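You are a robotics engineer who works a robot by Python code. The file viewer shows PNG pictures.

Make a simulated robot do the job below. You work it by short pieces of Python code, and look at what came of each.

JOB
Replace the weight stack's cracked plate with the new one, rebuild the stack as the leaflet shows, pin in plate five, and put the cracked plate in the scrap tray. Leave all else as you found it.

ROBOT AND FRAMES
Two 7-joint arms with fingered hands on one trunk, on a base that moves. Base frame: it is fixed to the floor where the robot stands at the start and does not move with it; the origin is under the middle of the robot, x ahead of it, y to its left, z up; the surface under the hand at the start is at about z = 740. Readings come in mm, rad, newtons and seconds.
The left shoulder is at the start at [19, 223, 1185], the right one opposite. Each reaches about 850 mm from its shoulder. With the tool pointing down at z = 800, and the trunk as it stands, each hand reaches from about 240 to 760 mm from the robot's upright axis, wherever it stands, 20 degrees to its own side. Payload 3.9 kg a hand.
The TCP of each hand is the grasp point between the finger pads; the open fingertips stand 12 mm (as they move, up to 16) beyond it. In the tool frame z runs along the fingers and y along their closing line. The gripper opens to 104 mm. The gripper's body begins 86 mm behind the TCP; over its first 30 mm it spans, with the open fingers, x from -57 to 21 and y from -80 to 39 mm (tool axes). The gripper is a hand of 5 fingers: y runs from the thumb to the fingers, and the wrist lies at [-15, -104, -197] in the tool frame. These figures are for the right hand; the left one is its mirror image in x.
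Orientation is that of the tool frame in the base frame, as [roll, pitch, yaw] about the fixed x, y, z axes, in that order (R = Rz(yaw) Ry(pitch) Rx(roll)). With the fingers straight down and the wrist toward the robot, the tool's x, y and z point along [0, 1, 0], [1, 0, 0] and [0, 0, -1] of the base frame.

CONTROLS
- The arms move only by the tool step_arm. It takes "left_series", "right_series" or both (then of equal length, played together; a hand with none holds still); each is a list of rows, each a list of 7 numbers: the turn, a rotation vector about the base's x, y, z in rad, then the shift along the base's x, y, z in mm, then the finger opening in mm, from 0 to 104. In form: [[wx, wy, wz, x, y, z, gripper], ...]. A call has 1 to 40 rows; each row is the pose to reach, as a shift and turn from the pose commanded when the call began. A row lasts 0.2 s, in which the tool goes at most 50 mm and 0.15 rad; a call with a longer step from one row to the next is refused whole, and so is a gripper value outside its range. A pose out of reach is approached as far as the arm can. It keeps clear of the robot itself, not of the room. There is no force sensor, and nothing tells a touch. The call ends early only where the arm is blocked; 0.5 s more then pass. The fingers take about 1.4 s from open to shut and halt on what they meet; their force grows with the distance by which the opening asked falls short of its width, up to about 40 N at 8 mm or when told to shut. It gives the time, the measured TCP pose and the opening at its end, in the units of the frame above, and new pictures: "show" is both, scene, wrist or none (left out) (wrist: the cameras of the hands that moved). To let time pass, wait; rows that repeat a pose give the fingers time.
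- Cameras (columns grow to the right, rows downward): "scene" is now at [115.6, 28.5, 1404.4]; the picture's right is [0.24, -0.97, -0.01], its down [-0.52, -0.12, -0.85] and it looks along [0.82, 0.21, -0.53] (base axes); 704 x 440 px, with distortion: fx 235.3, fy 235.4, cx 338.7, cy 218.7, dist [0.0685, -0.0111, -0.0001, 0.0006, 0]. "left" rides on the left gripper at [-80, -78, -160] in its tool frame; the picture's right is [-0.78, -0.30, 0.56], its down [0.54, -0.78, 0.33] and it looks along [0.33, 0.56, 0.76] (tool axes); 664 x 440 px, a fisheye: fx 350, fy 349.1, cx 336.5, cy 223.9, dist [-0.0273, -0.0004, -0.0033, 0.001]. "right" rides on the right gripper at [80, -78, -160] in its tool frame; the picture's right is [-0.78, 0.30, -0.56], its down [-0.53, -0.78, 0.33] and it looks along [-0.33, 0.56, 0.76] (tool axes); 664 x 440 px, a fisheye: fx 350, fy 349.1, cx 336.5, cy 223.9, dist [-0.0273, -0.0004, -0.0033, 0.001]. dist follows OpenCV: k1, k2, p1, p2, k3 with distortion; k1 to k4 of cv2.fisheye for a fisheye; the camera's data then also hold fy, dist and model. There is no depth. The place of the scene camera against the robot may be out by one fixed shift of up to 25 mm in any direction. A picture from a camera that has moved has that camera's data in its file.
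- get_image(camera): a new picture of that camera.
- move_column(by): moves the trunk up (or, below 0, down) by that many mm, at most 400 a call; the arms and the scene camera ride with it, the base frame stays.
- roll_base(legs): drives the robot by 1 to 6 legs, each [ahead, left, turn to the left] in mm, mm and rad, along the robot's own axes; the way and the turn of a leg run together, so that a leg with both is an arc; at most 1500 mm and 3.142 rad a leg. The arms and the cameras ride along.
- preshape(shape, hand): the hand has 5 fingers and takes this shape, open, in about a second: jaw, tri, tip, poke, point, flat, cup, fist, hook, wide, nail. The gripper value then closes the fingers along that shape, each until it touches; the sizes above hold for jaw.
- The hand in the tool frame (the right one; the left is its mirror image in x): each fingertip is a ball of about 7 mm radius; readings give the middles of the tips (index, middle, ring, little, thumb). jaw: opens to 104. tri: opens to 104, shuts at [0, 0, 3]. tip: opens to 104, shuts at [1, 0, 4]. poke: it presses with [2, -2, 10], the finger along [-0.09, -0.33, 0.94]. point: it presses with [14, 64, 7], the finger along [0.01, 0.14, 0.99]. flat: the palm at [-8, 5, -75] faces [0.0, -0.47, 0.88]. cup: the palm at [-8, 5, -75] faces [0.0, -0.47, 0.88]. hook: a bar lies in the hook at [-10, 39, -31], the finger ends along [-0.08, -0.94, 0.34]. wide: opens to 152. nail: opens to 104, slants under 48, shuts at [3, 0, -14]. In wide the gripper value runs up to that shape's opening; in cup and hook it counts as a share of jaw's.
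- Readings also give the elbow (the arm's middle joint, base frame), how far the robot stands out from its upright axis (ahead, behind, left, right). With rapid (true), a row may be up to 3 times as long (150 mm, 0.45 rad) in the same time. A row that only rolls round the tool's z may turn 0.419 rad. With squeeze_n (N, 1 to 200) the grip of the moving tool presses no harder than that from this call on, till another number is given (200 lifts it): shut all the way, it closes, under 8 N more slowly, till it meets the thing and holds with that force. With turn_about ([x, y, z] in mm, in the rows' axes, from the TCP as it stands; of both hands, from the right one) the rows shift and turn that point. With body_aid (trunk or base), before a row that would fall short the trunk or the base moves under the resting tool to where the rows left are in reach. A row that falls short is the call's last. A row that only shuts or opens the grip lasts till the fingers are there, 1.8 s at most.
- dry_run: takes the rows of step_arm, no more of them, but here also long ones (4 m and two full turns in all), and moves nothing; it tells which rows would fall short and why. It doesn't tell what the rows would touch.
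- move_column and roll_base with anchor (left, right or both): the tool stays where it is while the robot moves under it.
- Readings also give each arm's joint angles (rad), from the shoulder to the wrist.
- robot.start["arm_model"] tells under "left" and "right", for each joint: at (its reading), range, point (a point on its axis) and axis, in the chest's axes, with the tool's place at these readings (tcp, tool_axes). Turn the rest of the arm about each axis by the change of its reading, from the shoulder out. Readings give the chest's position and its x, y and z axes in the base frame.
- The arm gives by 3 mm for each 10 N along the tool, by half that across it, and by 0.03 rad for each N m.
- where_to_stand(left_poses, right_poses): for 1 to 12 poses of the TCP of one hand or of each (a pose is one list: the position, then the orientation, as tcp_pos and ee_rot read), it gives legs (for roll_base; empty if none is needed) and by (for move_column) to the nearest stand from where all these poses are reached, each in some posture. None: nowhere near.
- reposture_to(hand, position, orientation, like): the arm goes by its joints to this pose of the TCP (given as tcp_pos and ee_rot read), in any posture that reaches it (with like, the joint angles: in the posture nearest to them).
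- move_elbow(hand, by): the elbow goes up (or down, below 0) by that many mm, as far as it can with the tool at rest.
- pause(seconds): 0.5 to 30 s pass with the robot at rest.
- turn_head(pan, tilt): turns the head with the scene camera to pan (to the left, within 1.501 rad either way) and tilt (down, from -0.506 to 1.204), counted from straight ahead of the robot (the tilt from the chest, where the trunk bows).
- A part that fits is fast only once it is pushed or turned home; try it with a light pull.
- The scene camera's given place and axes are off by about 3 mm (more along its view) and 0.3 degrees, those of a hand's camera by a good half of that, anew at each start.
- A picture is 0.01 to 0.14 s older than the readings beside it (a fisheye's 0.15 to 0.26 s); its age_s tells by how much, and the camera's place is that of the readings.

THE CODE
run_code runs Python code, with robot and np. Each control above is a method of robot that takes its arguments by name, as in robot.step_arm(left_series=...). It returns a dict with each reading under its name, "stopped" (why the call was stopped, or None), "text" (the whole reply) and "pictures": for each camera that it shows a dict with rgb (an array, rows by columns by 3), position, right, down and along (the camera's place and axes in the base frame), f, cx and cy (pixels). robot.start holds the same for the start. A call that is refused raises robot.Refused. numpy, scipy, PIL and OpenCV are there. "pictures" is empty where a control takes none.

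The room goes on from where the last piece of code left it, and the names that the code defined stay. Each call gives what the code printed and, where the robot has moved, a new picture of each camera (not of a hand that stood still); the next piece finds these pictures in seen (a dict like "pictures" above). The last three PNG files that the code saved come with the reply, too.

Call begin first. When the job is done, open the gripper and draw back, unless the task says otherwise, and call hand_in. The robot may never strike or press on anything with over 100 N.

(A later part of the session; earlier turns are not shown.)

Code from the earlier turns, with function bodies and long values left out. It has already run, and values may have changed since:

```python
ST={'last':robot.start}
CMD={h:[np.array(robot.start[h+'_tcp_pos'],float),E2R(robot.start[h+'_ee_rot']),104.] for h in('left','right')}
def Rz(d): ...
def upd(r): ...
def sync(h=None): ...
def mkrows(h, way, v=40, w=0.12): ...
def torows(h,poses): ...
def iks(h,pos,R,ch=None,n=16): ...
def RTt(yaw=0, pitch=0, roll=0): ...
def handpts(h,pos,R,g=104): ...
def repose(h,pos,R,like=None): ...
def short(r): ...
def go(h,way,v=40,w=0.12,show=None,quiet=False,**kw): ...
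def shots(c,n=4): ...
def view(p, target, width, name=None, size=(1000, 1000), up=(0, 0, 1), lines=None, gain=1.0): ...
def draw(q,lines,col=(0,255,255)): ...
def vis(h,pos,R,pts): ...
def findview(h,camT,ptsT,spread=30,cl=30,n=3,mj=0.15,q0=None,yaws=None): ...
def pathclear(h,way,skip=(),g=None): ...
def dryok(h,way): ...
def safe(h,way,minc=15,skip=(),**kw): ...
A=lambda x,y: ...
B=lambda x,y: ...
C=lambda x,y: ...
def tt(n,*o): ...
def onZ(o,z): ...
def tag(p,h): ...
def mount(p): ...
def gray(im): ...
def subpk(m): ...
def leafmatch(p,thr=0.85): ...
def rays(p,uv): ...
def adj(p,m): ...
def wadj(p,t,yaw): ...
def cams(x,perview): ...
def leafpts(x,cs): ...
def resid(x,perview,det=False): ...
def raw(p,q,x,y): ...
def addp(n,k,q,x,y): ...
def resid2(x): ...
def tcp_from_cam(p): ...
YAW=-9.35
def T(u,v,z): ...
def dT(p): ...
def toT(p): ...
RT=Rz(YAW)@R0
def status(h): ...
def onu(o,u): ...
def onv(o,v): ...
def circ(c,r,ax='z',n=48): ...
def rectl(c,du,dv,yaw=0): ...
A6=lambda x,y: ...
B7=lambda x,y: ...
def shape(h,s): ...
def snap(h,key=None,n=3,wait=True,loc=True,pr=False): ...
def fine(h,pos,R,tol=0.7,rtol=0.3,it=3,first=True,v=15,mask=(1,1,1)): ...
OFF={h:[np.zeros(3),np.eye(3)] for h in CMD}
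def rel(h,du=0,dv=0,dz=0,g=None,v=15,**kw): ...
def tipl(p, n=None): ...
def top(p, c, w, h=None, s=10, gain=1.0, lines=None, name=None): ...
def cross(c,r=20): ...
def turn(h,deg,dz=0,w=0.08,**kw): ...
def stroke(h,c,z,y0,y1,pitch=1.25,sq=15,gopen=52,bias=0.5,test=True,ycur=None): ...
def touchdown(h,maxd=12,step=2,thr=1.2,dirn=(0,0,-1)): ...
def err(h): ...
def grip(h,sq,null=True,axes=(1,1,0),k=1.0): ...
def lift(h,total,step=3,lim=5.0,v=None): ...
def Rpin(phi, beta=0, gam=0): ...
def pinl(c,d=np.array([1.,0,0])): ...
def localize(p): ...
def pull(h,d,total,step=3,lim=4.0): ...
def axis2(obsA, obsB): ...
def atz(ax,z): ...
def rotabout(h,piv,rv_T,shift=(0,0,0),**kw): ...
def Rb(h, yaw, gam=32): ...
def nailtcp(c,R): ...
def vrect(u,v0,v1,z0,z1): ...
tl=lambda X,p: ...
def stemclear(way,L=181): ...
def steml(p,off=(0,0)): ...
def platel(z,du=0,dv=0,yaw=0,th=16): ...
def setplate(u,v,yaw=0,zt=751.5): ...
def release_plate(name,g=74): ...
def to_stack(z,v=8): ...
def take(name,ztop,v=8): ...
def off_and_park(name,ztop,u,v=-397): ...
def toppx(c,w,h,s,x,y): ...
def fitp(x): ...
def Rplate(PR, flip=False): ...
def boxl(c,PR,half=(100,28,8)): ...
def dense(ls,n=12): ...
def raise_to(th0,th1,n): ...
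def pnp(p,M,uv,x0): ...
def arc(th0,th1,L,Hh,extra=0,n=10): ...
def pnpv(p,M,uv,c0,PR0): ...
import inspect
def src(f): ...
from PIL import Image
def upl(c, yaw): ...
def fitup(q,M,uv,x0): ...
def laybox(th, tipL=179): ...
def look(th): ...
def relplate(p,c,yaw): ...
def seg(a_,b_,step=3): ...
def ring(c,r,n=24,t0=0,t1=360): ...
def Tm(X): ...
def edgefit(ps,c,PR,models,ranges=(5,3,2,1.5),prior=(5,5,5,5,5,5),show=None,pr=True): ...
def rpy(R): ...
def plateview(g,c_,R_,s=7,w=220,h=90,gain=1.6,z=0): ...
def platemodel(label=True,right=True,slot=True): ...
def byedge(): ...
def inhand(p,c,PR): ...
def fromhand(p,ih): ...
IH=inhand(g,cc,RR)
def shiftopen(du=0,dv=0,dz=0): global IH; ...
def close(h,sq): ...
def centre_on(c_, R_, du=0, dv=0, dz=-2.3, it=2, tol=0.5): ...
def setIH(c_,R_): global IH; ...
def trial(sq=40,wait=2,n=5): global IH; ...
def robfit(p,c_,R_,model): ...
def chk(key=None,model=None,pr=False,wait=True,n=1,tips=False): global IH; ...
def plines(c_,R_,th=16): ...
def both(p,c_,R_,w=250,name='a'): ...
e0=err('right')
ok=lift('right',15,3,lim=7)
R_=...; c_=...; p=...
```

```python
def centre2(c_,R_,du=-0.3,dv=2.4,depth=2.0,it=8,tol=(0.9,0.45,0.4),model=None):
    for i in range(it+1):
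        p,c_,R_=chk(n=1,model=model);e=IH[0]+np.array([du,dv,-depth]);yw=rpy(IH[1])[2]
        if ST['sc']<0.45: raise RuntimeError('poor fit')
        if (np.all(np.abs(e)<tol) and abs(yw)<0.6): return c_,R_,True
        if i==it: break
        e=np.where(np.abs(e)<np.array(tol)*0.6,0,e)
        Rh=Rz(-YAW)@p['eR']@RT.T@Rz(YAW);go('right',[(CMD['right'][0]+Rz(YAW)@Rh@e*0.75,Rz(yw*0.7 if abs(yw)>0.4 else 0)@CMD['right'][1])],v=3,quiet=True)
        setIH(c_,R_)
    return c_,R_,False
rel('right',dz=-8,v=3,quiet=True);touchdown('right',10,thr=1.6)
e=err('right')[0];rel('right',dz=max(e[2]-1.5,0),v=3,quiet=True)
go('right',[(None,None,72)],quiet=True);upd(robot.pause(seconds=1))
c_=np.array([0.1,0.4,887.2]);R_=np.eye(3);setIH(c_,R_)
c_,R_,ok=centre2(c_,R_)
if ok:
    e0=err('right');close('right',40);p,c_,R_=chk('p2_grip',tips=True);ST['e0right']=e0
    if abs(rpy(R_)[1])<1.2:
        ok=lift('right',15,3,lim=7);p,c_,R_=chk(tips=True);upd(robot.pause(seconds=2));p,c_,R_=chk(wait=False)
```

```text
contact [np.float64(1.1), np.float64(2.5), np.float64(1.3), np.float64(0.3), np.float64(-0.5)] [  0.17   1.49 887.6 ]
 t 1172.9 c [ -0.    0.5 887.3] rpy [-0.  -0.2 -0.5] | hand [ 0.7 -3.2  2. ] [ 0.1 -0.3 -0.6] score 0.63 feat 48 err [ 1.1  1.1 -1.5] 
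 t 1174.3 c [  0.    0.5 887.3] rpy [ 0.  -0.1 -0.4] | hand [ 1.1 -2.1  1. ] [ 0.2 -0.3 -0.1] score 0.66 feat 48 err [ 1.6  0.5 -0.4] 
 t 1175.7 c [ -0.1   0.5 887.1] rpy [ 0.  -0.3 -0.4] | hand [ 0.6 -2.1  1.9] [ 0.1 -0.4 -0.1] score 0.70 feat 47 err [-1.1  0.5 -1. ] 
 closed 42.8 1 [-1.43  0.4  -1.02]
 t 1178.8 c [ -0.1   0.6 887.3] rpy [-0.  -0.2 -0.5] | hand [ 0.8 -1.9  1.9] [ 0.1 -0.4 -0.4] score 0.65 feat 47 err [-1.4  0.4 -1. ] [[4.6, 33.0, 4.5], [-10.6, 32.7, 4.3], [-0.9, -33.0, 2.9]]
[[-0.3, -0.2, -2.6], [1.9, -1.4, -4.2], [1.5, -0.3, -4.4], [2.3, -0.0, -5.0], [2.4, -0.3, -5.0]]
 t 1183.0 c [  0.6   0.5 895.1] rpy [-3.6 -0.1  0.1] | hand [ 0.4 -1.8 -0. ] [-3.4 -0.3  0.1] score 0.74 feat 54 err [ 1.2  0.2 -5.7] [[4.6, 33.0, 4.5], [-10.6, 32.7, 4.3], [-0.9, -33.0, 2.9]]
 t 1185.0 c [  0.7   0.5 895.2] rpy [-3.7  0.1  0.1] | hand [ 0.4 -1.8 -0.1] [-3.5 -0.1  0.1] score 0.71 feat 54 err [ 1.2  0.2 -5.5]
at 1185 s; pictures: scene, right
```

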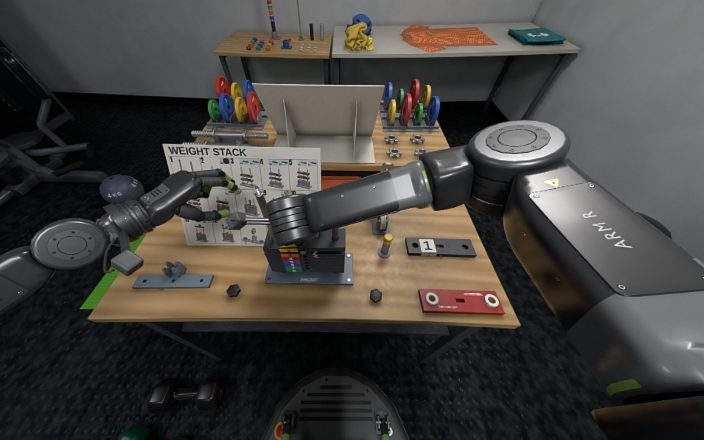

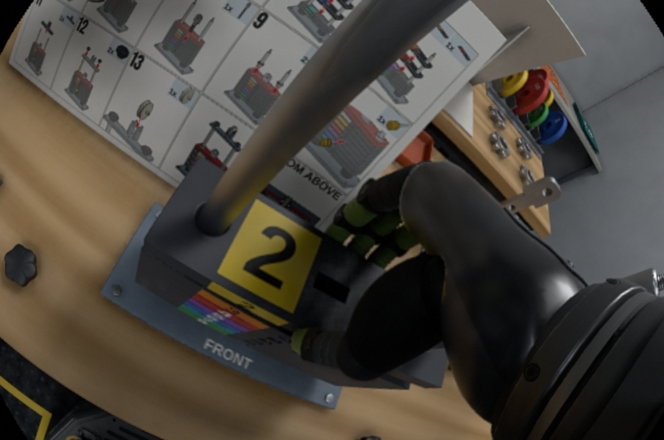

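```python
def regrip(c0,dv,depth=2.0,R0_=np.eye(3),down=8):
    rel('right',dz=-down,v=3,quiet=True);touchdown('right',14,thr=1.6)
    e=err('right')[0];rel('right',dz=max(e[2]-1.5,0),v=3,quiet=True)
    go('right',[(None,None,72)],quiet=True);upd(robot.pause(seconds=1))
    setIH(c0,R0_);return pick(np.array(c0),R0_,dv,depth)
def pick(c_,R_,dv=3.2,depth=2.0,model=None,up=15):
    c_,R_,ok=centre2(c_,R_,dv=dv,depth=depth,model=model)
    if not ok: raise RuntimeError('not centred')
    e0=err('right');close('right',40);p,c_,R_=chk(tips=True,model=model);ST['e0right']=e0
    if abs(rpy(R_)[1])>1.2 or ST['sc']<0.45: raise RuntimeError('pitched')
    ok=lift('right',up,3,lim=7);p,c_,R_=chk(tips=True,model=model);upd(robot.pause(seconds=2));print(p['tips'][2]);return chk(wait=False,model=model)
p,c_,R_=regrip([0.1,0.4,887.2],3.3,down=6)
```

```text
contact [np.float64(-0.3), np.float64(0.8)] [ -0.76  -0.28 890.3 ]
 t 1190.8 c [  0.7  -0.9 887.2] rpy [-0.  -0.3  0.1] | hand [ 0.7 -1.9 -3.3] [ 0.1 -0.5  0.4] score 0.69 feat 50 err [ 0.1 -1.6  0.1] 
 t 1192.4 c [  0.6  -0.9 887.3] rpy [-0.  -0.4  0.1] | hand [ 1.1 -3.8  1.2] [ 0.1 -0.5  0.4] score 0.70 feat 47 err [ 0.9  0.3 -0.8] 
 t 1193.9 c [  0.6  -0.9 887.2] rpy [ 0.  -0.3  0.1] | hand [ 0.5 -3.8  1.2] [ 0.1 -0.4  0.5] score 0.70 feat 47 err [0.3 0.9 0.3] 
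 t 1195.4 c [  0.6  -0.9 887.3] rpy [-0.  -0.3  0.1] | hand [-0.2 -2.7  2.1] [ 0.2 -0.5 -0.1] score 0.64 feat 47 err [ 0.3 -0.9 -1.5] 
 t 1196.8 c [  0.5  -0.8 887.5] rpy [ 0.1  0.3 -0.1] | hand [ 0.1 -3.6  2.3] [ 0.3  0.1 -0.2] score 0.64 feat 47 err [ 0.1 -0.8 -2.1] 
 closed 42.0 1 [ 0.59 -0.32 -1.15]
 t 1199.7 c [  0.6  -0.8 887.2] rpy [ 0.1  0.1 -0. ] | hand [ 0.7 -3.2  2.6] [ 0.3  0.1 -0.4] score 0.64 feat 46 err [ 0.6 -0.2 -1.1] [[5.0, 32.8, 3.9], [-10.8, 32.9, 3.6], [-0.3, -33.3, 3.0]]
[[-0.2, -0.2, -1.7], [-2.1, 1.5, -2.6], [-1.0, 0.7, -2.3], [0.3, 0.7, -2.6], [-0.0, 0.9, -0.5]]
 t 1204.0 c [  0.2   0.4 899. ] rpy [-4.3 -0.3 -0.1] | hand [ 0.2 -2.6  0.1] [-4.  -0.6 -0.6] score 0.72 feat 54 err [-0.   0.3 -2.5] [[6.1, 31.8, 4.3], [-10.9, 33.5, 3.9], [1.2, -34.2, 2.5]]
[-28.3  33.2  -0.3]
 t 1206.0 c [  0.2   0.4 898.9] rpy [-4.3 -0.4 -0.1] | hand [ 0.2 -2.5  0.1] [-4.  -0.6 -0.6] score 0.72 feat 54 err [-0.   0.3 -2.5]
at 1206 s; pictures: scene, right
```

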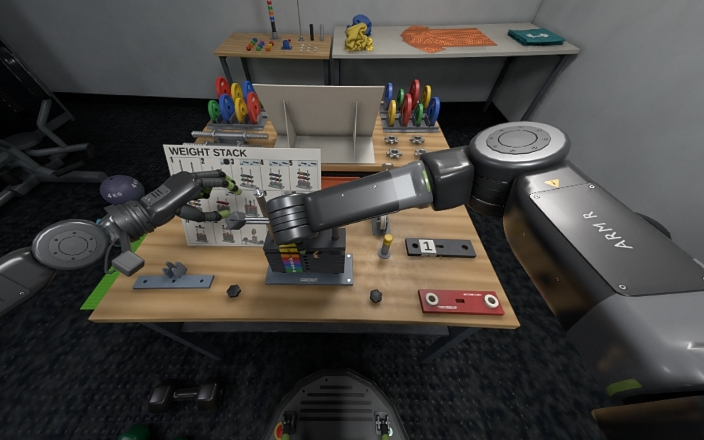

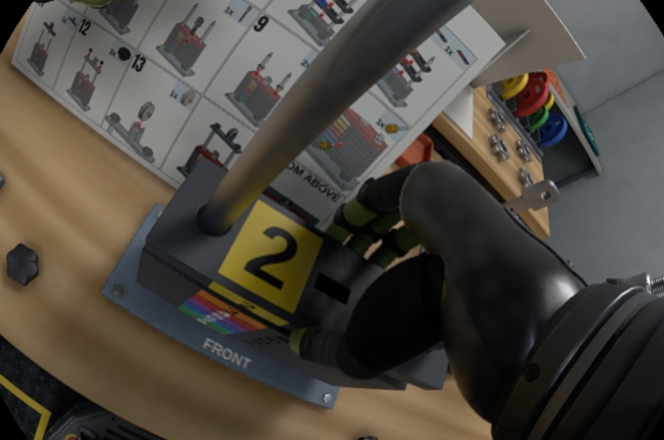

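```python
rotabout('right',c_+[0,0,-8],(2,0,0),v=3,quiet=True);p,c_,R_=chk()
rotabout('right',c_+[0,0,-8],(1.5,0,0),v=3,quiet=True);p,c_,R_=chk()
for i in range(3):
    ok=lift('right',6,3,lim=7);p,c_,R_=chk()
    if not ok or abs(rpy(R_)[0])>4: break
both(p,c_,R_);
```

```text
t 1207.0 c [  0.3   0.4 899. ] rpy [-4.3 -0.5 -0.1] | hand [ 0.1 -2.5 -0.1] [-6.1 -0.6 -0.4] score 0.67 feat 54 err [ 0.2  0.6 -2.3] 
 t 1207.9 c [  0.2   0.5 899. ] rpy [-4.3 -0.5 -0.1] | hand [ 0.  -2.4 -0.6] [-7.5 -0.7 -0.7] score 0.65 feat 60 err [ 0.5  1.3 -0.3] 
[[0.4, 1.1, -1.2], [0.5, 2.0, -1.2]]
 t 1209.6 c [  0.2   0.5 899. ] rpy [-4.3 -0.4 -0.2] | hand [ 0.1 -2.5 -3.8] [-7.6 -0.9 -0.7] score 0.67 feat 59 err [ 0.6  1.2 -3. ]
at 1210 s; pictures: scene, right, a.png
```

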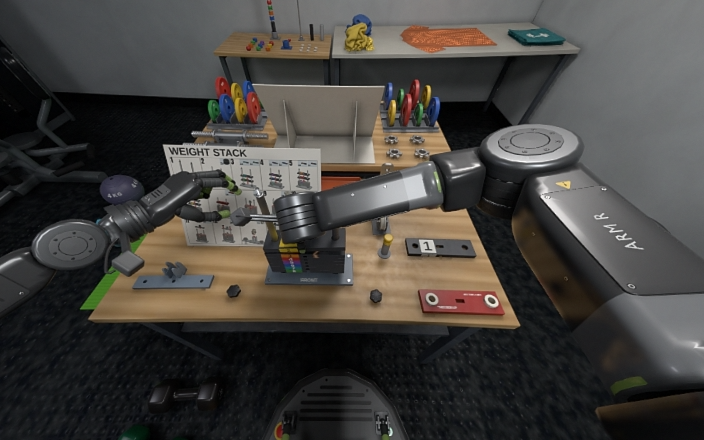

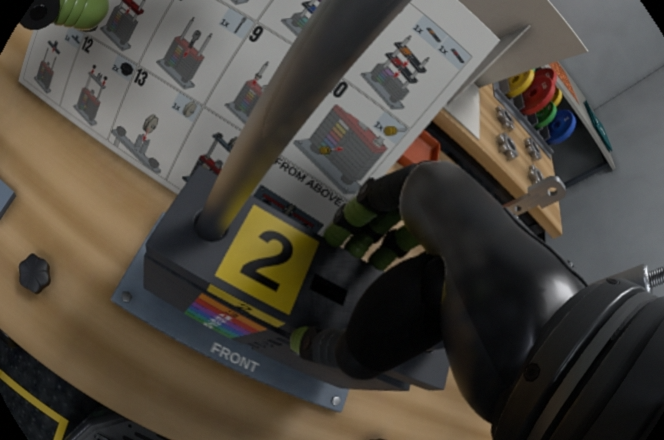

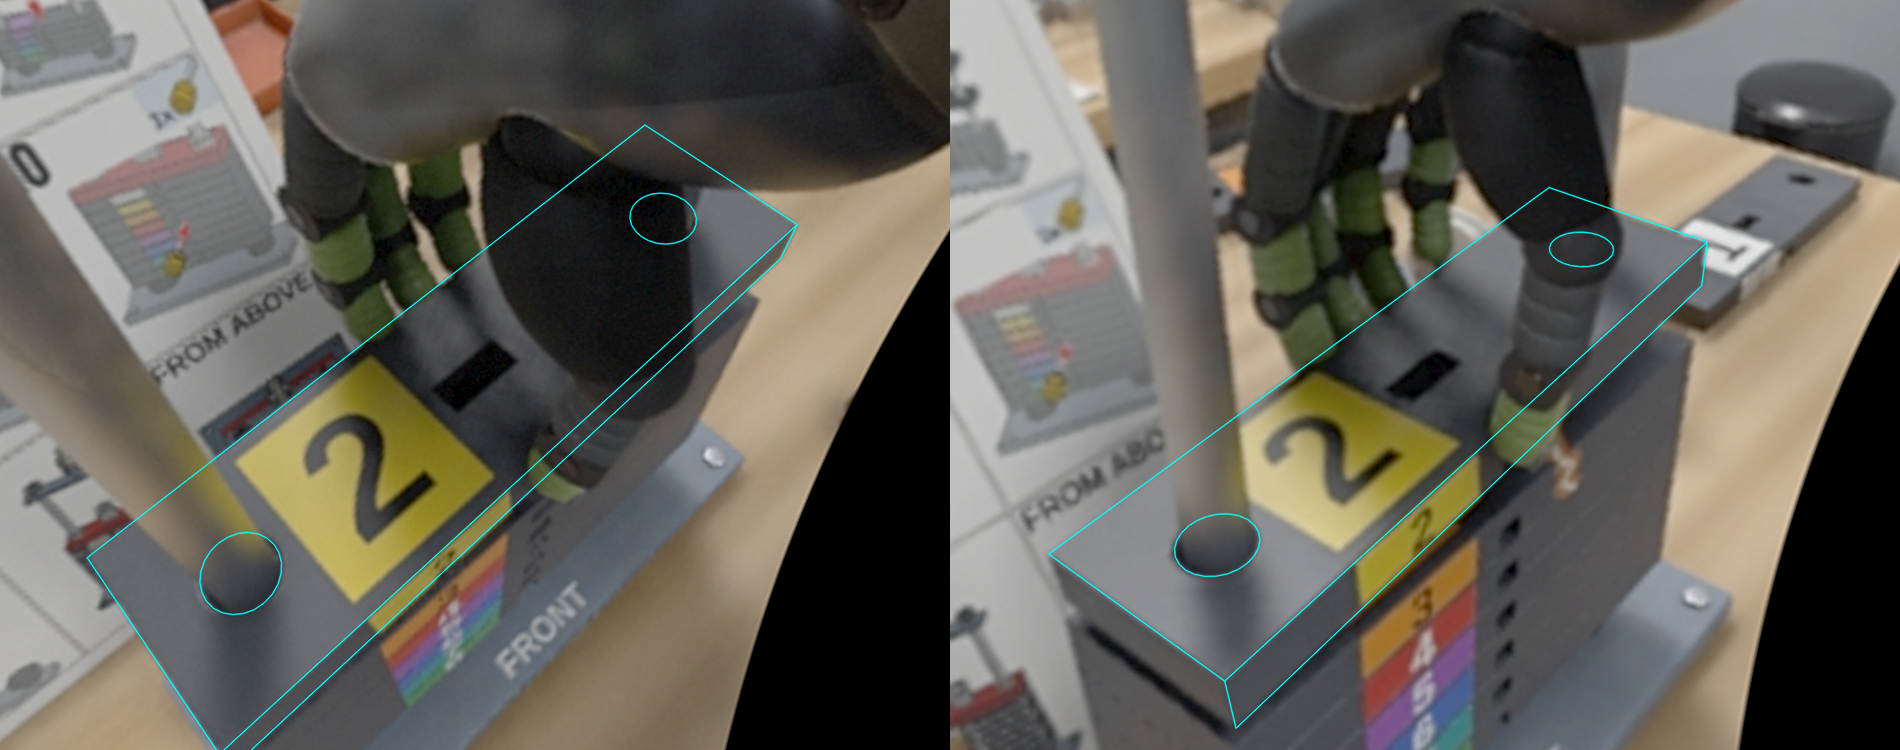

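```python
rel('right',dz=-6.5,v=3,quiet=True);setIH(c_,R_);p,c_,R_=chk(tips=True)
rotabout('right',c_+[0,0,-8],(-3.5,0,0),v=3,quiet=True);setIH(c_,R_);p,c_,R_=chk(tips=True)
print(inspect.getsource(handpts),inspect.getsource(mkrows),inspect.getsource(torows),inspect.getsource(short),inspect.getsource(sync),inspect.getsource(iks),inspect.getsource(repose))
print('left now',toT(CMD['left'][0]),Rz(-YAW)@CMD['left'][1]);status('left')
for roll in (-50,-60,-70,-80):
  for pitch in (0,20):
    R=RTt(0,pitch,roll);print(roll,pitch,(Rz(-YAW)@R)[:,2],end=' ')
    dryok('left',[(T(0,150,960),R),(T(0,90,865),R),(T(0,90,1090),R)])
```

```text
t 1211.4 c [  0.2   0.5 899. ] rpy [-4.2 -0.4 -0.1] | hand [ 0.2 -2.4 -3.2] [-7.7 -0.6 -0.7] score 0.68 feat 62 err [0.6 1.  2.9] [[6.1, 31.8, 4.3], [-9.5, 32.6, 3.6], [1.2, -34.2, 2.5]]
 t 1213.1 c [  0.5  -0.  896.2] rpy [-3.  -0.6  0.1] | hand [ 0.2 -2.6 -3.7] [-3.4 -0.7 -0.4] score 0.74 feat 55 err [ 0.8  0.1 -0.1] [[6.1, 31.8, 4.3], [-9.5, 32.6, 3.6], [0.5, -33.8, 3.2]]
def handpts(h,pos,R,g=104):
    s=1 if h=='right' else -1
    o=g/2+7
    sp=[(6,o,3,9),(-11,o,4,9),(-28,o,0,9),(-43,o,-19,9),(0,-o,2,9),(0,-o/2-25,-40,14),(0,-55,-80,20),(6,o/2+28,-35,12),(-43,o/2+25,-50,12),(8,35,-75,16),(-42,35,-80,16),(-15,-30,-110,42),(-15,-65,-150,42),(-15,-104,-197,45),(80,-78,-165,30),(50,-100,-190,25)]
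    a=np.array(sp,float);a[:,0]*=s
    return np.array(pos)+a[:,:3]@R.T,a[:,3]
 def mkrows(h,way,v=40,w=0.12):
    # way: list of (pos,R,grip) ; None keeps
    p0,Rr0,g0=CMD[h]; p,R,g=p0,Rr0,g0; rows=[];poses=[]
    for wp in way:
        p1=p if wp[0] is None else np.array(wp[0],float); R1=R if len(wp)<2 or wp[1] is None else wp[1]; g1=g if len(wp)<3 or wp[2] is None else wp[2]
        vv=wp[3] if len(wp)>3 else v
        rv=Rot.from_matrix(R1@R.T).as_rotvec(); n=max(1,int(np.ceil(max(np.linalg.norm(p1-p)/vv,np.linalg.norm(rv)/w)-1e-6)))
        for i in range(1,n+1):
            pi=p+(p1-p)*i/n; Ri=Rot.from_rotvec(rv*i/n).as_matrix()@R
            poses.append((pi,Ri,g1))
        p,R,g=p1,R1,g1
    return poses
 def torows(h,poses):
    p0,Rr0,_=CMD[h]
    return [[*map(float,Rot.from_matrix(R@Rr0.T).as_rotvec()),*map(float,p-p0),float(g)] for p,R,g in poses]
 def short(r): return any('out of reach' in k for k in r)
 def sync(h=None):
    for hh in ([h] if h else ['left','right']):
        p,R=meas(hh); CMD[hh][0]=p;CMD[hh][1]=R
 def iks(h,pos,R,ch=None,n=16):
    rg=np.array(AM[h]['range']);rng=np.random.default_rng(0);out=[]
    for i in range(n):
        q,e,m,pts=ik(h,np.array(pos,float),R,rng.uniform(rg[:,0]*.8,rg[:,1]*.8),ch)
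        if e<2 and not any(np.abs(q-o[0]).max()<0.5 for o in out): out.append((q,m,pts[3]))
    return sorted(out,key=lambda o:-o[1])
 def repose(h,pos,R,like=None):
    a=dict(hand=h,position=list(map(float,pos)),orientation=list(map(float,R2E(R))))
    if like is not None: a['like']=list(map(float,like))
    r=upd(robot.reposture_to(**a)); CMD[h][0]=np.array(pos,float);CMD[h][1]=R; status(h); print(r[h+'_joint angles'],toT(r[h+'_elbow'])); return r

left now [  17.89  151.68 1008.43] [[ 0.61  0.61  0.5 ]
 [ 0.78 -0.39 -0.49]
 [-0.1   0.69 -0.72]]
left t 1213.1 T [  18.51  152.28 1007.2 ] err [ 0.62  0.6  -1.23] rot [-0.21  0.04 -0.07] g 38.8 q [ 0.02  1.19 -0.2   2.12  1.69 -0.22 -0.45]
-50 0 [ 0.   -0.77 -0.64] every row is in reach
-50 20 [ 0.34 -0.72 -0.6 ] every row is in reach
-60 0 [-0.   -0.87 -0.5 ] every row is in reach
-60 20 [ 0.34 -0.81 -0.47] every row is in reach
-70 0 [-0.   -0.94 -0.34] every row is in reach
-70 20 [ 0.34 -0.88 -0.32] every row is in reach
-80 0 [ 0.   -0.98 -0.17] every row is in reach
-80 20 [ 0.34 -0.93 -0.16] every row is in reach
at 1213 s; pictures: scene, right
```

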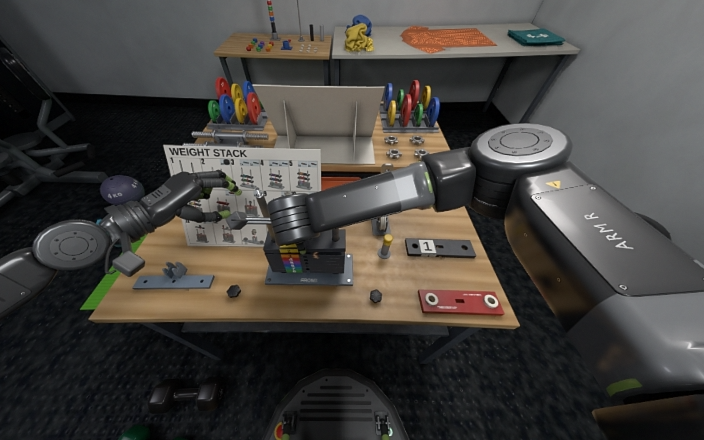

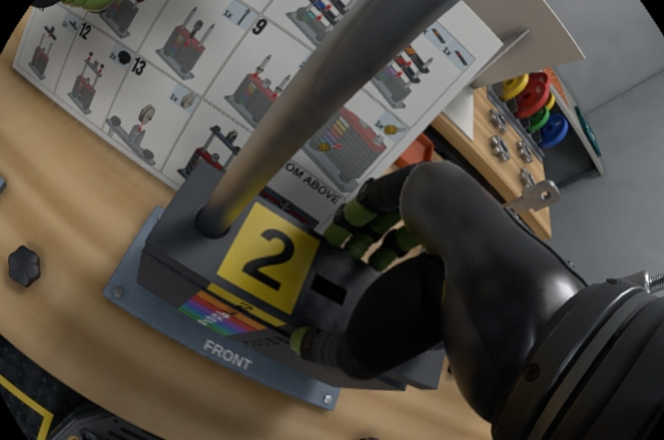

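```python
def lower_to(zt,maxstep=4,model=None):
    for i in range(12):
        p,c_,R_=chk(model=model);d=c_[2]-zt
        if d<0.6: return p,c_,R_
        rel('right',dz=-min(maxstep,d+0.8),v=3,quiet=True)
    return p,c_,R_
p,c_,R_=lower_to(887.2)
go('right',[(None,None,72)],quiet=True);upd(robot.pause(seconds=0.5))
c_=np.array([0.1,0.2,887.2]);R_=np.eye(3);setIH(c_,R_);p,c_,R_=chk()
RL=RTt(0,0,-70)
safe('left',[(T(0,190,980),None)],v=30,minc=5)
shape('left','tip');go('left',[(None,None,76)],quiet=True)
safe('left',[(T(0,160,920),RL),(T(0,125,893),RL)],v=25,minc=3)
OFF['left']=[np.zeros(3),np.eye(3)]
l=fine('left',T(0,118,889),RL,v=8,it=1);print(l['tips'])
l=snap('left',pr=True);p=snap('right',wait=False)
Image.fromarray(np.hstack([view(q,T(0,70,885),200,gain=1.6,size=(950,750),lines=plines(c_,R_)+tipl(l))['out'] for q in (p,l)])).save('a.png')
```

```text
t 1213.6 c [  0.5  -0.  896.2] rpy [-3.1 -0.7  0.1] | hand [ 0.2 -2.6 -3.8] [-3.5 -0.7 -0.5] score 0.73 feat 55 err [ 0.8  0.1 -0.1] 
 t 1214.9 c [  0.5   0.1 891.1] rpy [-2.2 -0.3  0. ] | hand [ 0.1 -2.6 -4.3] [-2.5 -0.4 -0.7] score 0.76 feat 53 err [ 0.3 -0.1 -0.5] 
 t 1216.0 c [  0.4   0.1 888.1] rpy [ 0.2 -0.1 -0.1] | hand [ 0.3 -2.5 -4.7] [ 0.  -0.2 -0.8] score 0.72 feat 53 err [ 0.7 -0.2  0.7] 
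 t 1217.0 c [  0.3   0.6 887.2] rpy [-0.1 -0.4 -0.2] | hand [ 0.3 -2.8 -4.5] [-0.3 -0.3 -0.8] score 0.70 feat 53 err [1.  0.1 1.3] 
 t 1220.1 c [  0.3   0.5 887.1] rpy [-0.  -0.3 -0.2] | hand [ 0.2 -3.1 -3. ] [-0.3 -0.3 -0.5] score 0.66 feat 53 err [ 0.   0.7 -0.5] 
min clear 56 at [  13.42  161.26 1001.32]
clear {'rodL': (56, 0)}
every row is in reach
left t 1221.6 T [ -1.39 190.65 980.6 ] err [-1.39  0.65  0.6 ] rot [-0.12 -0.03 -0.01] g 38.8 q [-0.24  1.03  0.13  2.06  1.95 -0.42 -0.82]
min clear 19 at [ -0. 125. 893.]
clear {'plates': (19, 0), 'rodL': (43, 0)}
every row is in reach
left t 1227.1 T [ -1.16 123.4  892.8 ] err [-1.16 -1.6  -0.2 ] rot [-0.07 -0.03 -0.24] g 74.8 q [ 0.1   0.96 -0.42  1.75  2.2  -0.52 -0.04]
 fine left feat 89 err [1.2  0.19 0.32] rot [-0.02 -0.   -0.09]
 fine left feat 90 err [ 1.13  1.32 -0.97] rot [-0.01 -0.03 -0.06]
[[ -0.6  44.5   3.7]
 [  9.6  -2.6 -47. ]
 [ 24.4  -7.7 -55.1]
 [ 37.4  -7.6 -61.8]
 [ -0.2 -45.5   3.1]]
 snap left feat 90 cam [  1.34 119.63 887.94] read [  0.34 117.97 888.5 ] cmd [ -1.02 117.84 888.73]
at 1230 s; pictures: scene, right, left, a.png
```

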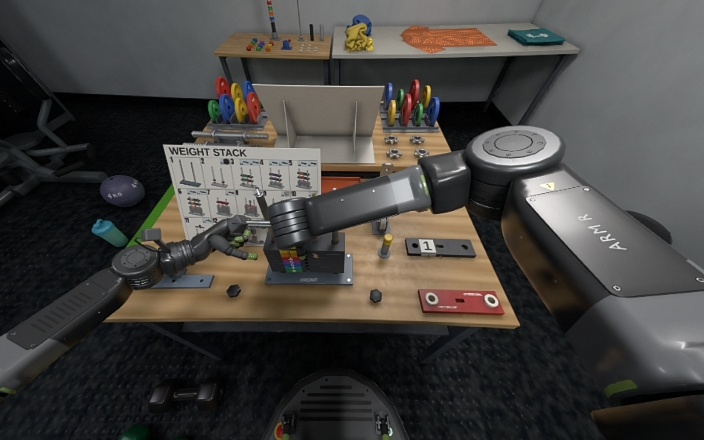

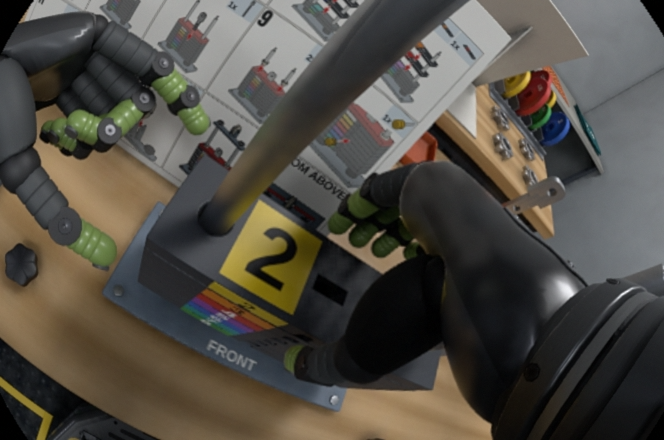

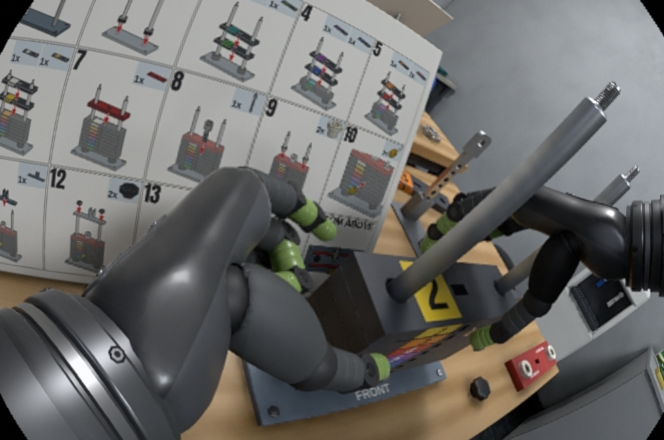

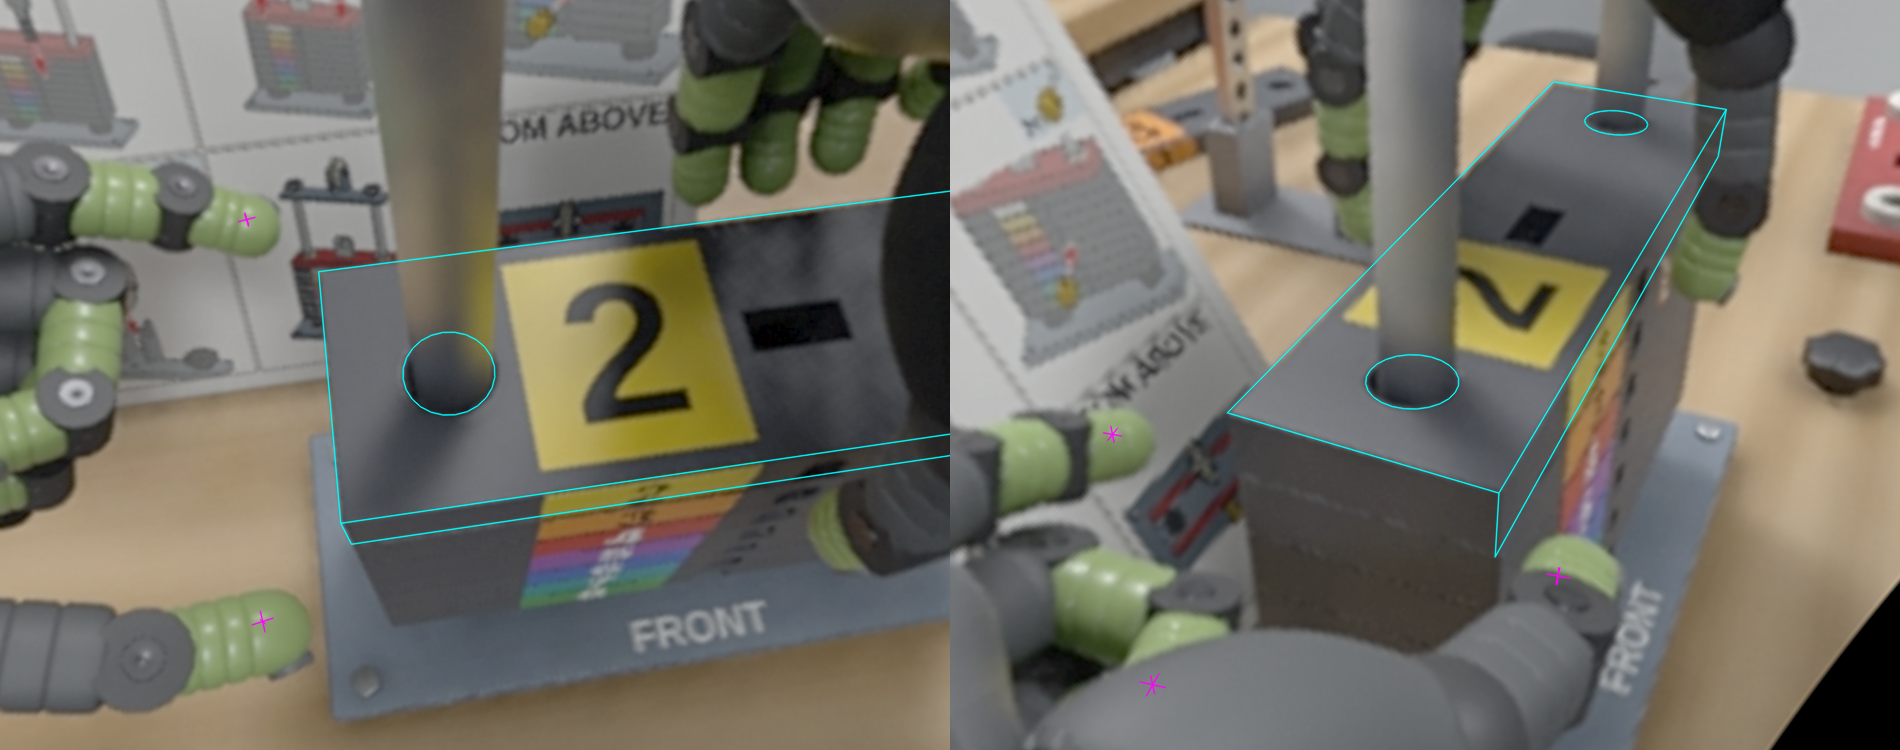

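```python
def rel2(dR,dL,v=4,quiet=True):
    dR=np.array(dR,float);dL=np.array(dL,float);n=max(1,int(np.ceil(max(np.linalg.norm(dR),np.linalg.norm(dL))/v)));a_={}
    for h,d in (('right',dR),('left',dL)):
        b=Rz(YAW)@d;a_[h+'_series']=[[0.,0.,0.,*map(float,b*i/n),float(CMD[h][2])] for i in range(1,n+1)]
    r=upd(robot.step_arm(**a_))
    for h,d in (('right',dR),('left',dL)): CMD[h][0]=CMD[h][0]+Rz(YAW)@d
    if r['stopped'] or short(r): print(r['text'][:300]);sync();raise RuntimeError('move ended early')
def left_on(c_,R_,sq=10,zoff=-6,v=91.5):
    tgt=c_+R_@np.array([0.3,v,zoff]);R=Rz(rpy(R_)[2])@RL
    go('left',[(T(*(tgt+[0,14,3]))+OFF['left'][0],OFF['left'][1]@R,74)],v=12,quiet=True)
    fine('left',T(*tgt),R,v=5,it=3,tol=0.8,rtol=0.6)
    e0=err('left');close('left',sq);ST['e0left']=e0;print('  left defl',err('left')[0]-e0[0],np.array(ST['last']['left_fingertips'])[[0,4]].tolist())
def rodc(z): return np.array([0.1,0.0])+(z-887)/177*np.array([0.45,0.25])
def ride(ztarget,step,model=None,maxtilt=2.6,lat=True,n=60):
    # both hands, plate on the rods; feedback on tilt and centring
    p,c_,R_=chk(model=model);z0=IH[0][2]
    for i in range(n):
        d=ztarget-c_[2]
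        if abs(d)<1.2: return p,c_,R_
        r_=rpy(R_)
        if ST['sc']<0.4 or abs(r_[0])>maxtilt or abs(r_[1])>2.6 or abs(IH[0][2]-z0)>3.5: raise RuntimeError('check')
        s=np.sign(d)*min(step,abs(d));e=(rodc(c_[2])-c_[:2]) if lat else np.zeros(2)
        e=np.where(np.abs(e)>0.45,0.6*e,0);yl=0.6*np.radians(r_[2])*90 if abs(r_[2])>0.35 and lat else 0
        zl=-0.8*np.radians(r_[0])*90 if abs(r_[0])>0.4 else 0
        rel2([e[0],e[1],s],[e[0]+yl,e[1],s+zl],v=max(2,min(5,step/3)))
        p,c_,R_=chk(model=model)
    return p,c_,R_
rel('right',dz=-4.5,v=3,quiet=True);setIH(c_,R_)
c_,R_,ok=centre2(c_,R_,dv=2.3,depth=2.1);print(ok)
if ok:
    close('right',40);p,c_,R_=chk(tips=True)
    if abs(rpy(R_)[1])<1.2:
        left_on(c_,R_);p,c_,R_=chk();l=both(p,c_,R_)
```

```text
t 1231.8 c [  0.1   0.8 887.3] rpy [-0.1 -0.4 -0.3] | hand [-0.2 -2.9  1.6] [-0.3 -0.4 -0.5] score 0.67 feat 23 err [ 0.4 -0.1  1.1] 
 t 1233.2 c [  0.2   0.7 887.2] rpy [-0.  -0.4 -0.2] | hand [ 0.1 -1.8  1.7] [-0.2 -0.4 -0. ] score 0.67 feat 23 err [ 0.1 -0.1 -0.8] 
 t 1234.8 c [  0.4   0.3 887.2] rpy [ 0.1 -0.2 -0.1] | hand [-0.1 -2.1  3. ] [-0.1 -0.3 -0. ] score 0.67 feat 23 err [ 1.1  0.  -0.1] 
 t 1236.3 c [  0.1   0.7 887.3] rpy [-0.  -0.3 -0.3] | hand [ 0.1 -2.   2. ] [-0.2 -0.3 -0.1] score 0.68 feat 23 err [ 1.3  0.9 -0.1] 
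True
 closed 42.6 1 [-0.28  0.82 -0.11]
 t 1239.2 c [  0.4   0.5 887.3] rpy [-0.  -0.3 -0.1] | hand [ 0.8 -2.   2.6] [-0.2 -0.2 -0.3] score 0.67 feat 23 err [-0.3  0.8 -0.1] [[5.8, 33.1, 3.5], [-11.3, 33.0, 4.1], [0.0, -33.3, 2.9]]
 fine left feat 74 err [ 0.28  0.53 -0.11] rot [-0.02 -0.    0.06]
 closed 52.2 1 [-0.39 -0.23  0.4 ]
  left defl [0.3  0.05 0.  ] [[-0.6, 33.6, 3.2], [0.1, -34.9, 3.1]]
 t 1244.7 c [  0.4   0.4 887.3] rpy [ 0.  -0.3 -0.1] | hand [ 0.8 -1.9  2.6] [-0.2 -0.1 -0.2] score 0.65 feat 27 err [-0.3  0.7 -0.1]
at 1245 s; pictures: scene, right, left, a.png
```

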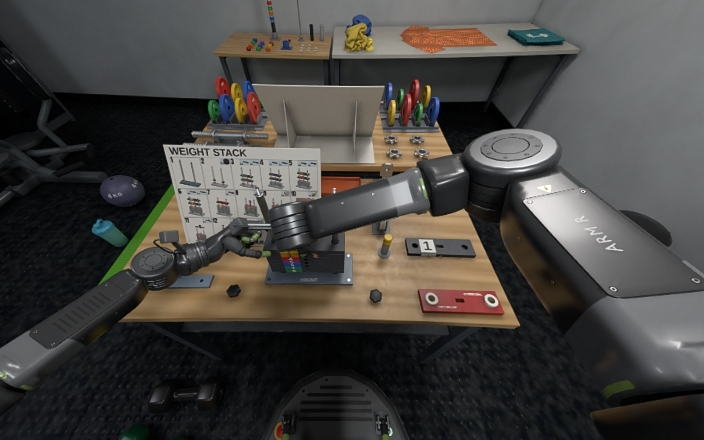

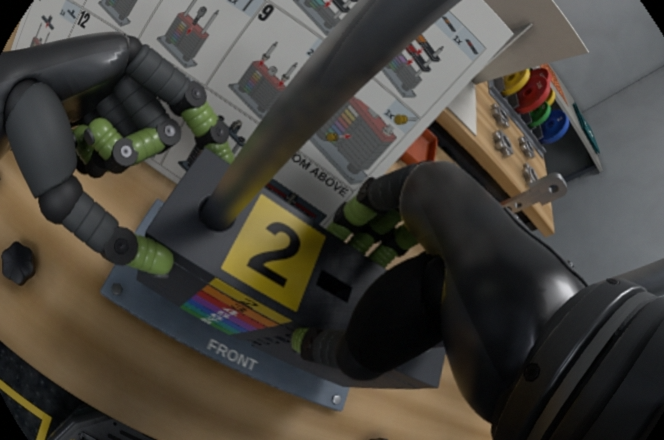

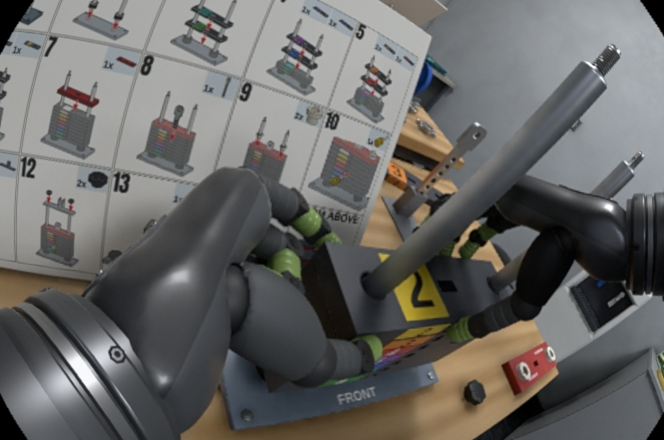

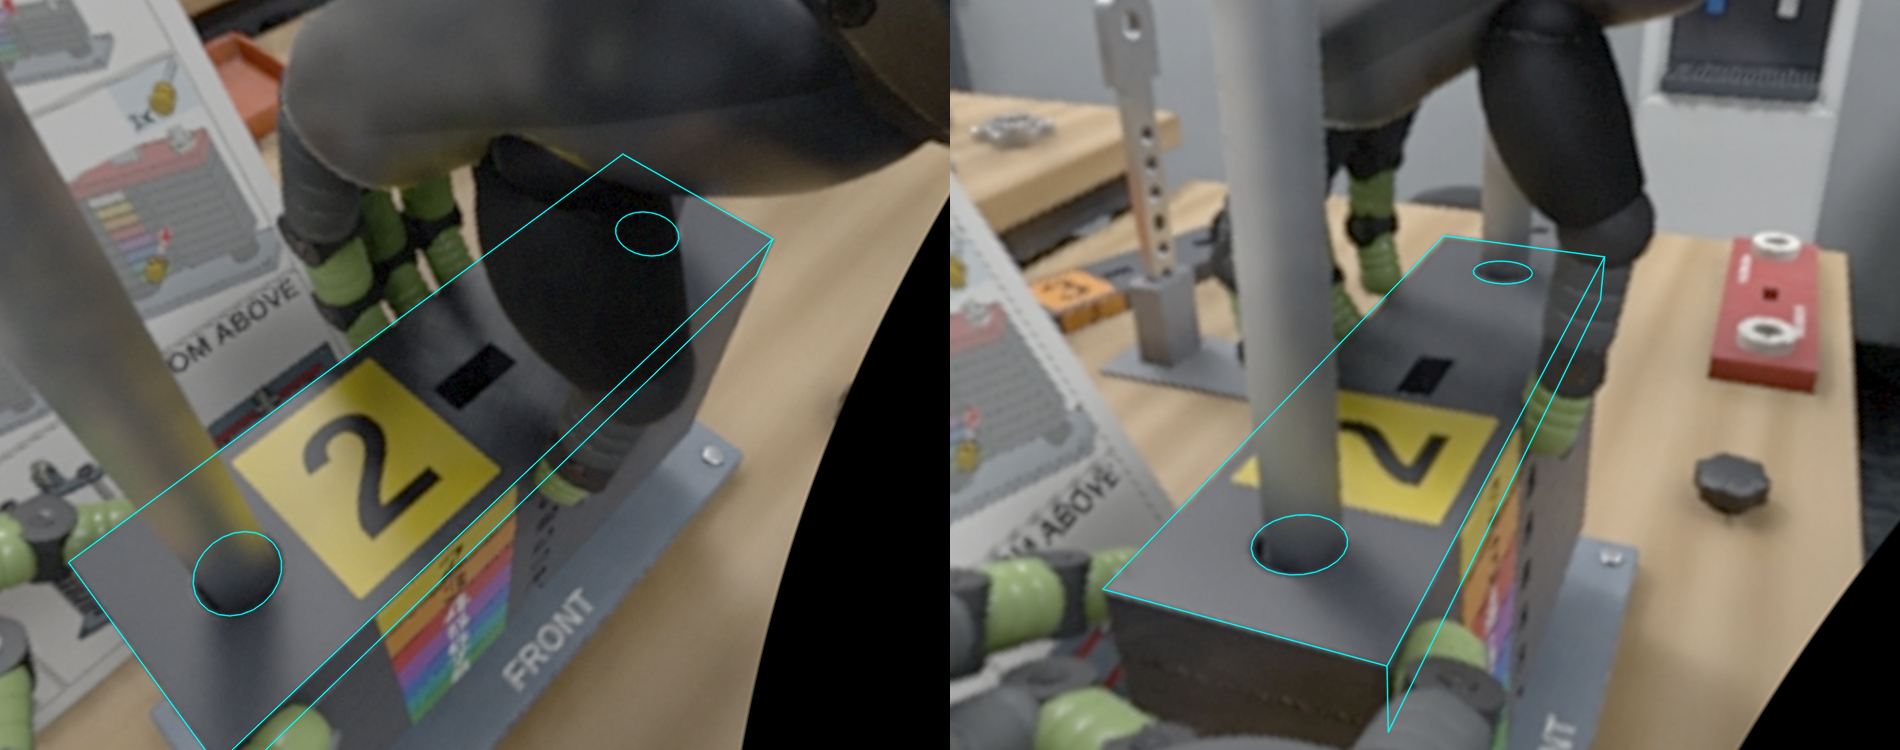

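```python
rel2([0,0,4],[0,0,0],v=2);p,c_,R_=chk()
p,c_,R_=ride(897,2.5)
p,c_,R_=ride(920,5)
```

```text
t 1245.8 c [  0.4   0.4 887.3] rpy [-0.  -0.3 -0.1] | hand [ 0.7 -1.9  1.4] [-0.2 -0.7 -0.2] score 0.67 feat 27 err [-0.9 -0.4 -3.5] 
 t 1246.3 c [  0.4   0.4 887.2] rpy [-0.  -0.4 -0.1] | hand [ 0.7 -1.9  1.3] [-0.2 -0.7 -0.2] score 0.64 feat 27 err [-0.9 -0.4 -3.5] 
 t 1248.3 c [  0.6   0.3 889. ] rpy [ 0.8 -0.4  0.1] | hand [ 0.5 -1.9  1.1] [ 0.5 -0.6  0. ] score 0.63 feat 28 err [ 0.3 -0.2 -4.1] 
 t 1249.5 c [  0.3   0.1 890.3] rpy [ 1.2 -0.3  0.4] | hand [ 0.5 -2.1  0.9] [ 1.  -0.6  0.3] score 0.73 feat 29 err [ 1.  -0.3 -6.3] 
 t 1250.7 c [  0.5   0.1 891.8] rpy [ 1.3 -0.3  0.2] | hand [ 0.4 -2.   0.9] [ 1.1 -0.6  0. ] score 0.72 feat 28 err [ 0.7 -1.1 -6.4] 
 t 1251.8 c [  0.4   0.3 893.5] rpy [ 1.  -0.3  0.2] | hand [ 0.4 -1.9  0.8] [ 0.9 -0.5 -0. ] score 0.74 feat 28 err [ 1.5 -0.2 -6.9] 
 t 1253.1 c [  0.6   0.5 897. ] rpy [-1.5  0.   0.2] | hand [ 0.5 -1.6  0.4] [-1.6 -0.1 -0.1] score 0.75 feat 32 err [ 0.6 -0.8 -5.6] 
 t 1253.6 c [  0.6   0.5 897. ] rpy [-1.6 -0.   0.2] | hand [ 0.5 -1.5  0.3] [-1.7 -0.1 -0.1] score 0.74 feat 32 err [ 0.6 -0.8 -5.5] 
 t 1255.3 c [  0.4   0.6 902.7] rpy [-1.  -0.2  0. ] | hand [ 0.4 -1.6  0. ] [-1.2 -0.4 -0.2] score 0.75 feat 30 err [ 0.9 -1.4 -5.1] 
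 t 1256.9 c [  0.2   0.2 911.8] rpy [-2.5  0.4  0. ] | hand [ 0.5 -1.6 -0.3] [-2.6  0.2 -0. ] score 0.77 feat 32 err [ 1.1 -0.8 -0.8] 
 t 1258.8 c [  0.2   0.3 917.2] rpy [-1.   0.1  0.3] | hand [ 0.3 -2.  -0.3] [-1.2  0.   0.2] score 0.73 feat 34 err [ 1.  -0.  -0.3] 
 t 1260.1 c [  0.4   0.4 919.8] rpy [-0.4 -0.   0. ] | hand [ 0.4 -1.9 -0.3] [-0.7 -0.1  0. ] score 0.69 feat 30 err [ 0.  -0.4 -1.2]
at 1260 s; pictures: scene, right, left
```

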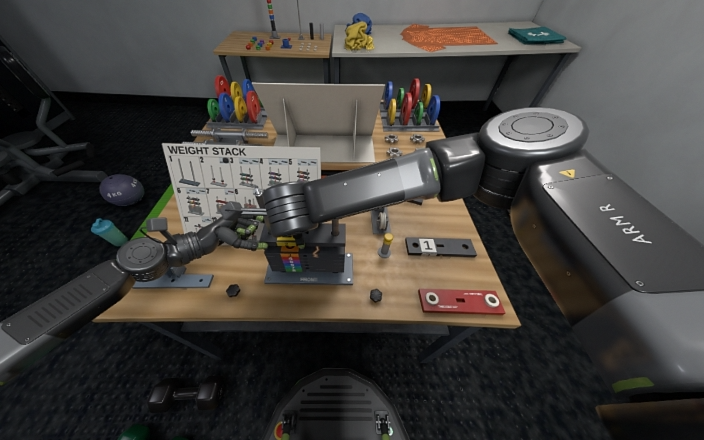

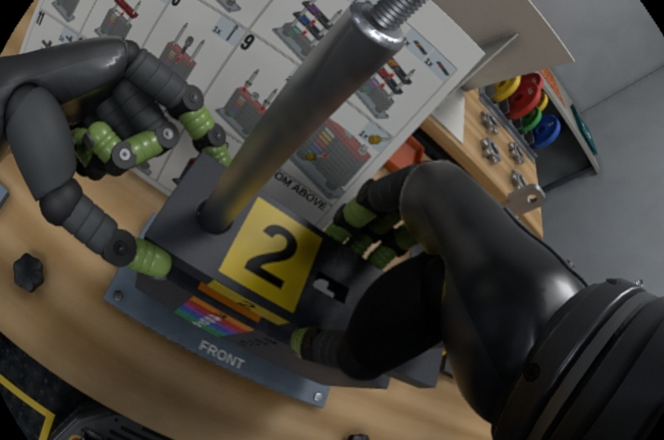

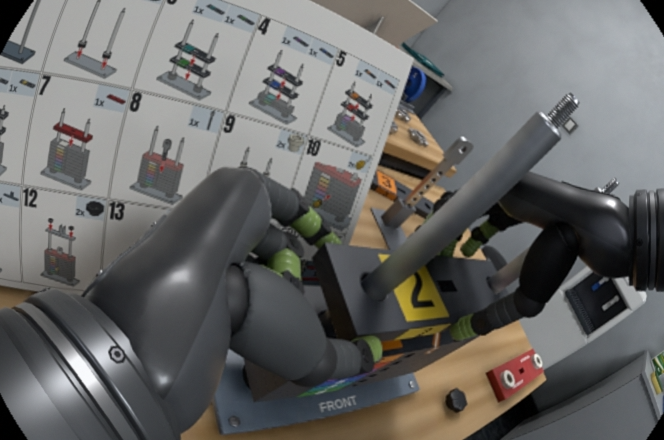

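```python
def ride(ztarget,step,model=None,maxtilt=2.9,lat=True,n=60,mindepth=-1.8):
    p,c_,R_=chk(model=model,wait=False)
    for i in range(n):
        d=ztarget-c_[2]
        if abs(d)<1.5: return p,c_,R_
        r_=rpy(R_)
        if ST['sc']<0.4 or abs(r_[0])>maxtilt or abs(r_[1])>2.6 or IH[0][2]<mindepth: print('STOP check');return p,c_,R_
        s=np.sign(d)*min(step if abs(r_[0])<1.8 else 2,abs(d));e=(rodc(c_[2])-c_[:2]) if lat else np.zeros(2)
        e=np.where(np.abs(e)>0.5,0.6*e,0);yl=0.6*np.radians(r_[2])*90 if abs(r_[2])>0.4 and lat else 0
        zl=-0.6*np.radians(r_[0])*90 if abs(r_[0])>0.5 else 0
        rel2([e[0],e[1],s],[e[0]+yl,e[1],s+zl],v=max(2,min(5,step/3)))
        p,c_,R_=chk(model=model,wait=False)
    return p,c_,R_
p,c_,R_=ride(1000,12)
```

```text
t 1260.1 c [  0.4   0.4 919.8] rpy [-0.4 -0.   0. ] | hand [ 0.4 -1.9 -0.3] [-0.7 -0.1 -0. ] score 0.68 feat 30 err [ 0.  -0.4 -1.2] 
 t 1261.0 c [ -0.2   0.7 929.2] rpy [-0.2 -0.1 -0.2] | hand [ 0.3 -2.  -0.4] [-0.5 -0.2 -0.4] score 0.65 feat 34 err [ 1.5  0.7 -0.9] 
 t 1262.1 c [  0.2   0.6 940.3] rpy [ 0.1 -0.2 -0.1] | hand [ 0.3 -2.  -0.5] [-0.1 -0.2 -0.4] score 0.62 feat 42 err [ 0.9  1.8 -0.9] 
 t 1263.3 c [  0.3   0.3 953.8] rpy [ 0.3 -0.3  0.1] | hand [ 0.3 -2.5 -0.6] [ 0.1 -0.4 -0. ] score 0.70 feat 46 err [ 0.8  1.3 -1.6] 
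 t 1264.3 c [  0.5   0.6 965.2] rpy [-0.  -0.2  0. ] | hand [ 0.3 -2.4 -0.7] [-0.3 -0.4 -0.1] score 0.69 feat 49 err [ 0.6  1.6 -1.7] 
 t 1265.3 c [  0.2   0.5 978.5] rpy [ 1.  -0.2  0.2] | hand [ 0.4 -2.5 -1.1] [ 0.7 -0.3  0. ] score 0.72 feat 54 err [-0.6  1.5  0.2] 
 t 1266.5 c [  0.    0.3 990.9] rpy [-0.2 -0.2 -0.1] | hand [ 0.5 -2.3 -1.4] [-0.5 -0.2 -0.2] score 0.77 feat 55 err [ 0.1  0.6 -0.5] 
 t 1267.5 c [  0.2  -0.3 997.9] rpy [ 0.5 -0.4 -0. ] | hand [ 0.5 -2.5 -1.4] [ 0.4 -0.4 -0.1] score 0.75 feat 55 err [-0.4  1.4 -1.8] 
 t 1268.1 c [  0.   -0.1 999.1] rpy [ 0.2 -0.4 -0.2] | hand [ 0.5 -2.4 -1.4] [-0.1 -0.5 -0.2] score 0.77 feat 56 err [ 0.2  1.4 -2. ]
at 1268 s; pictures: scene, right, left
```

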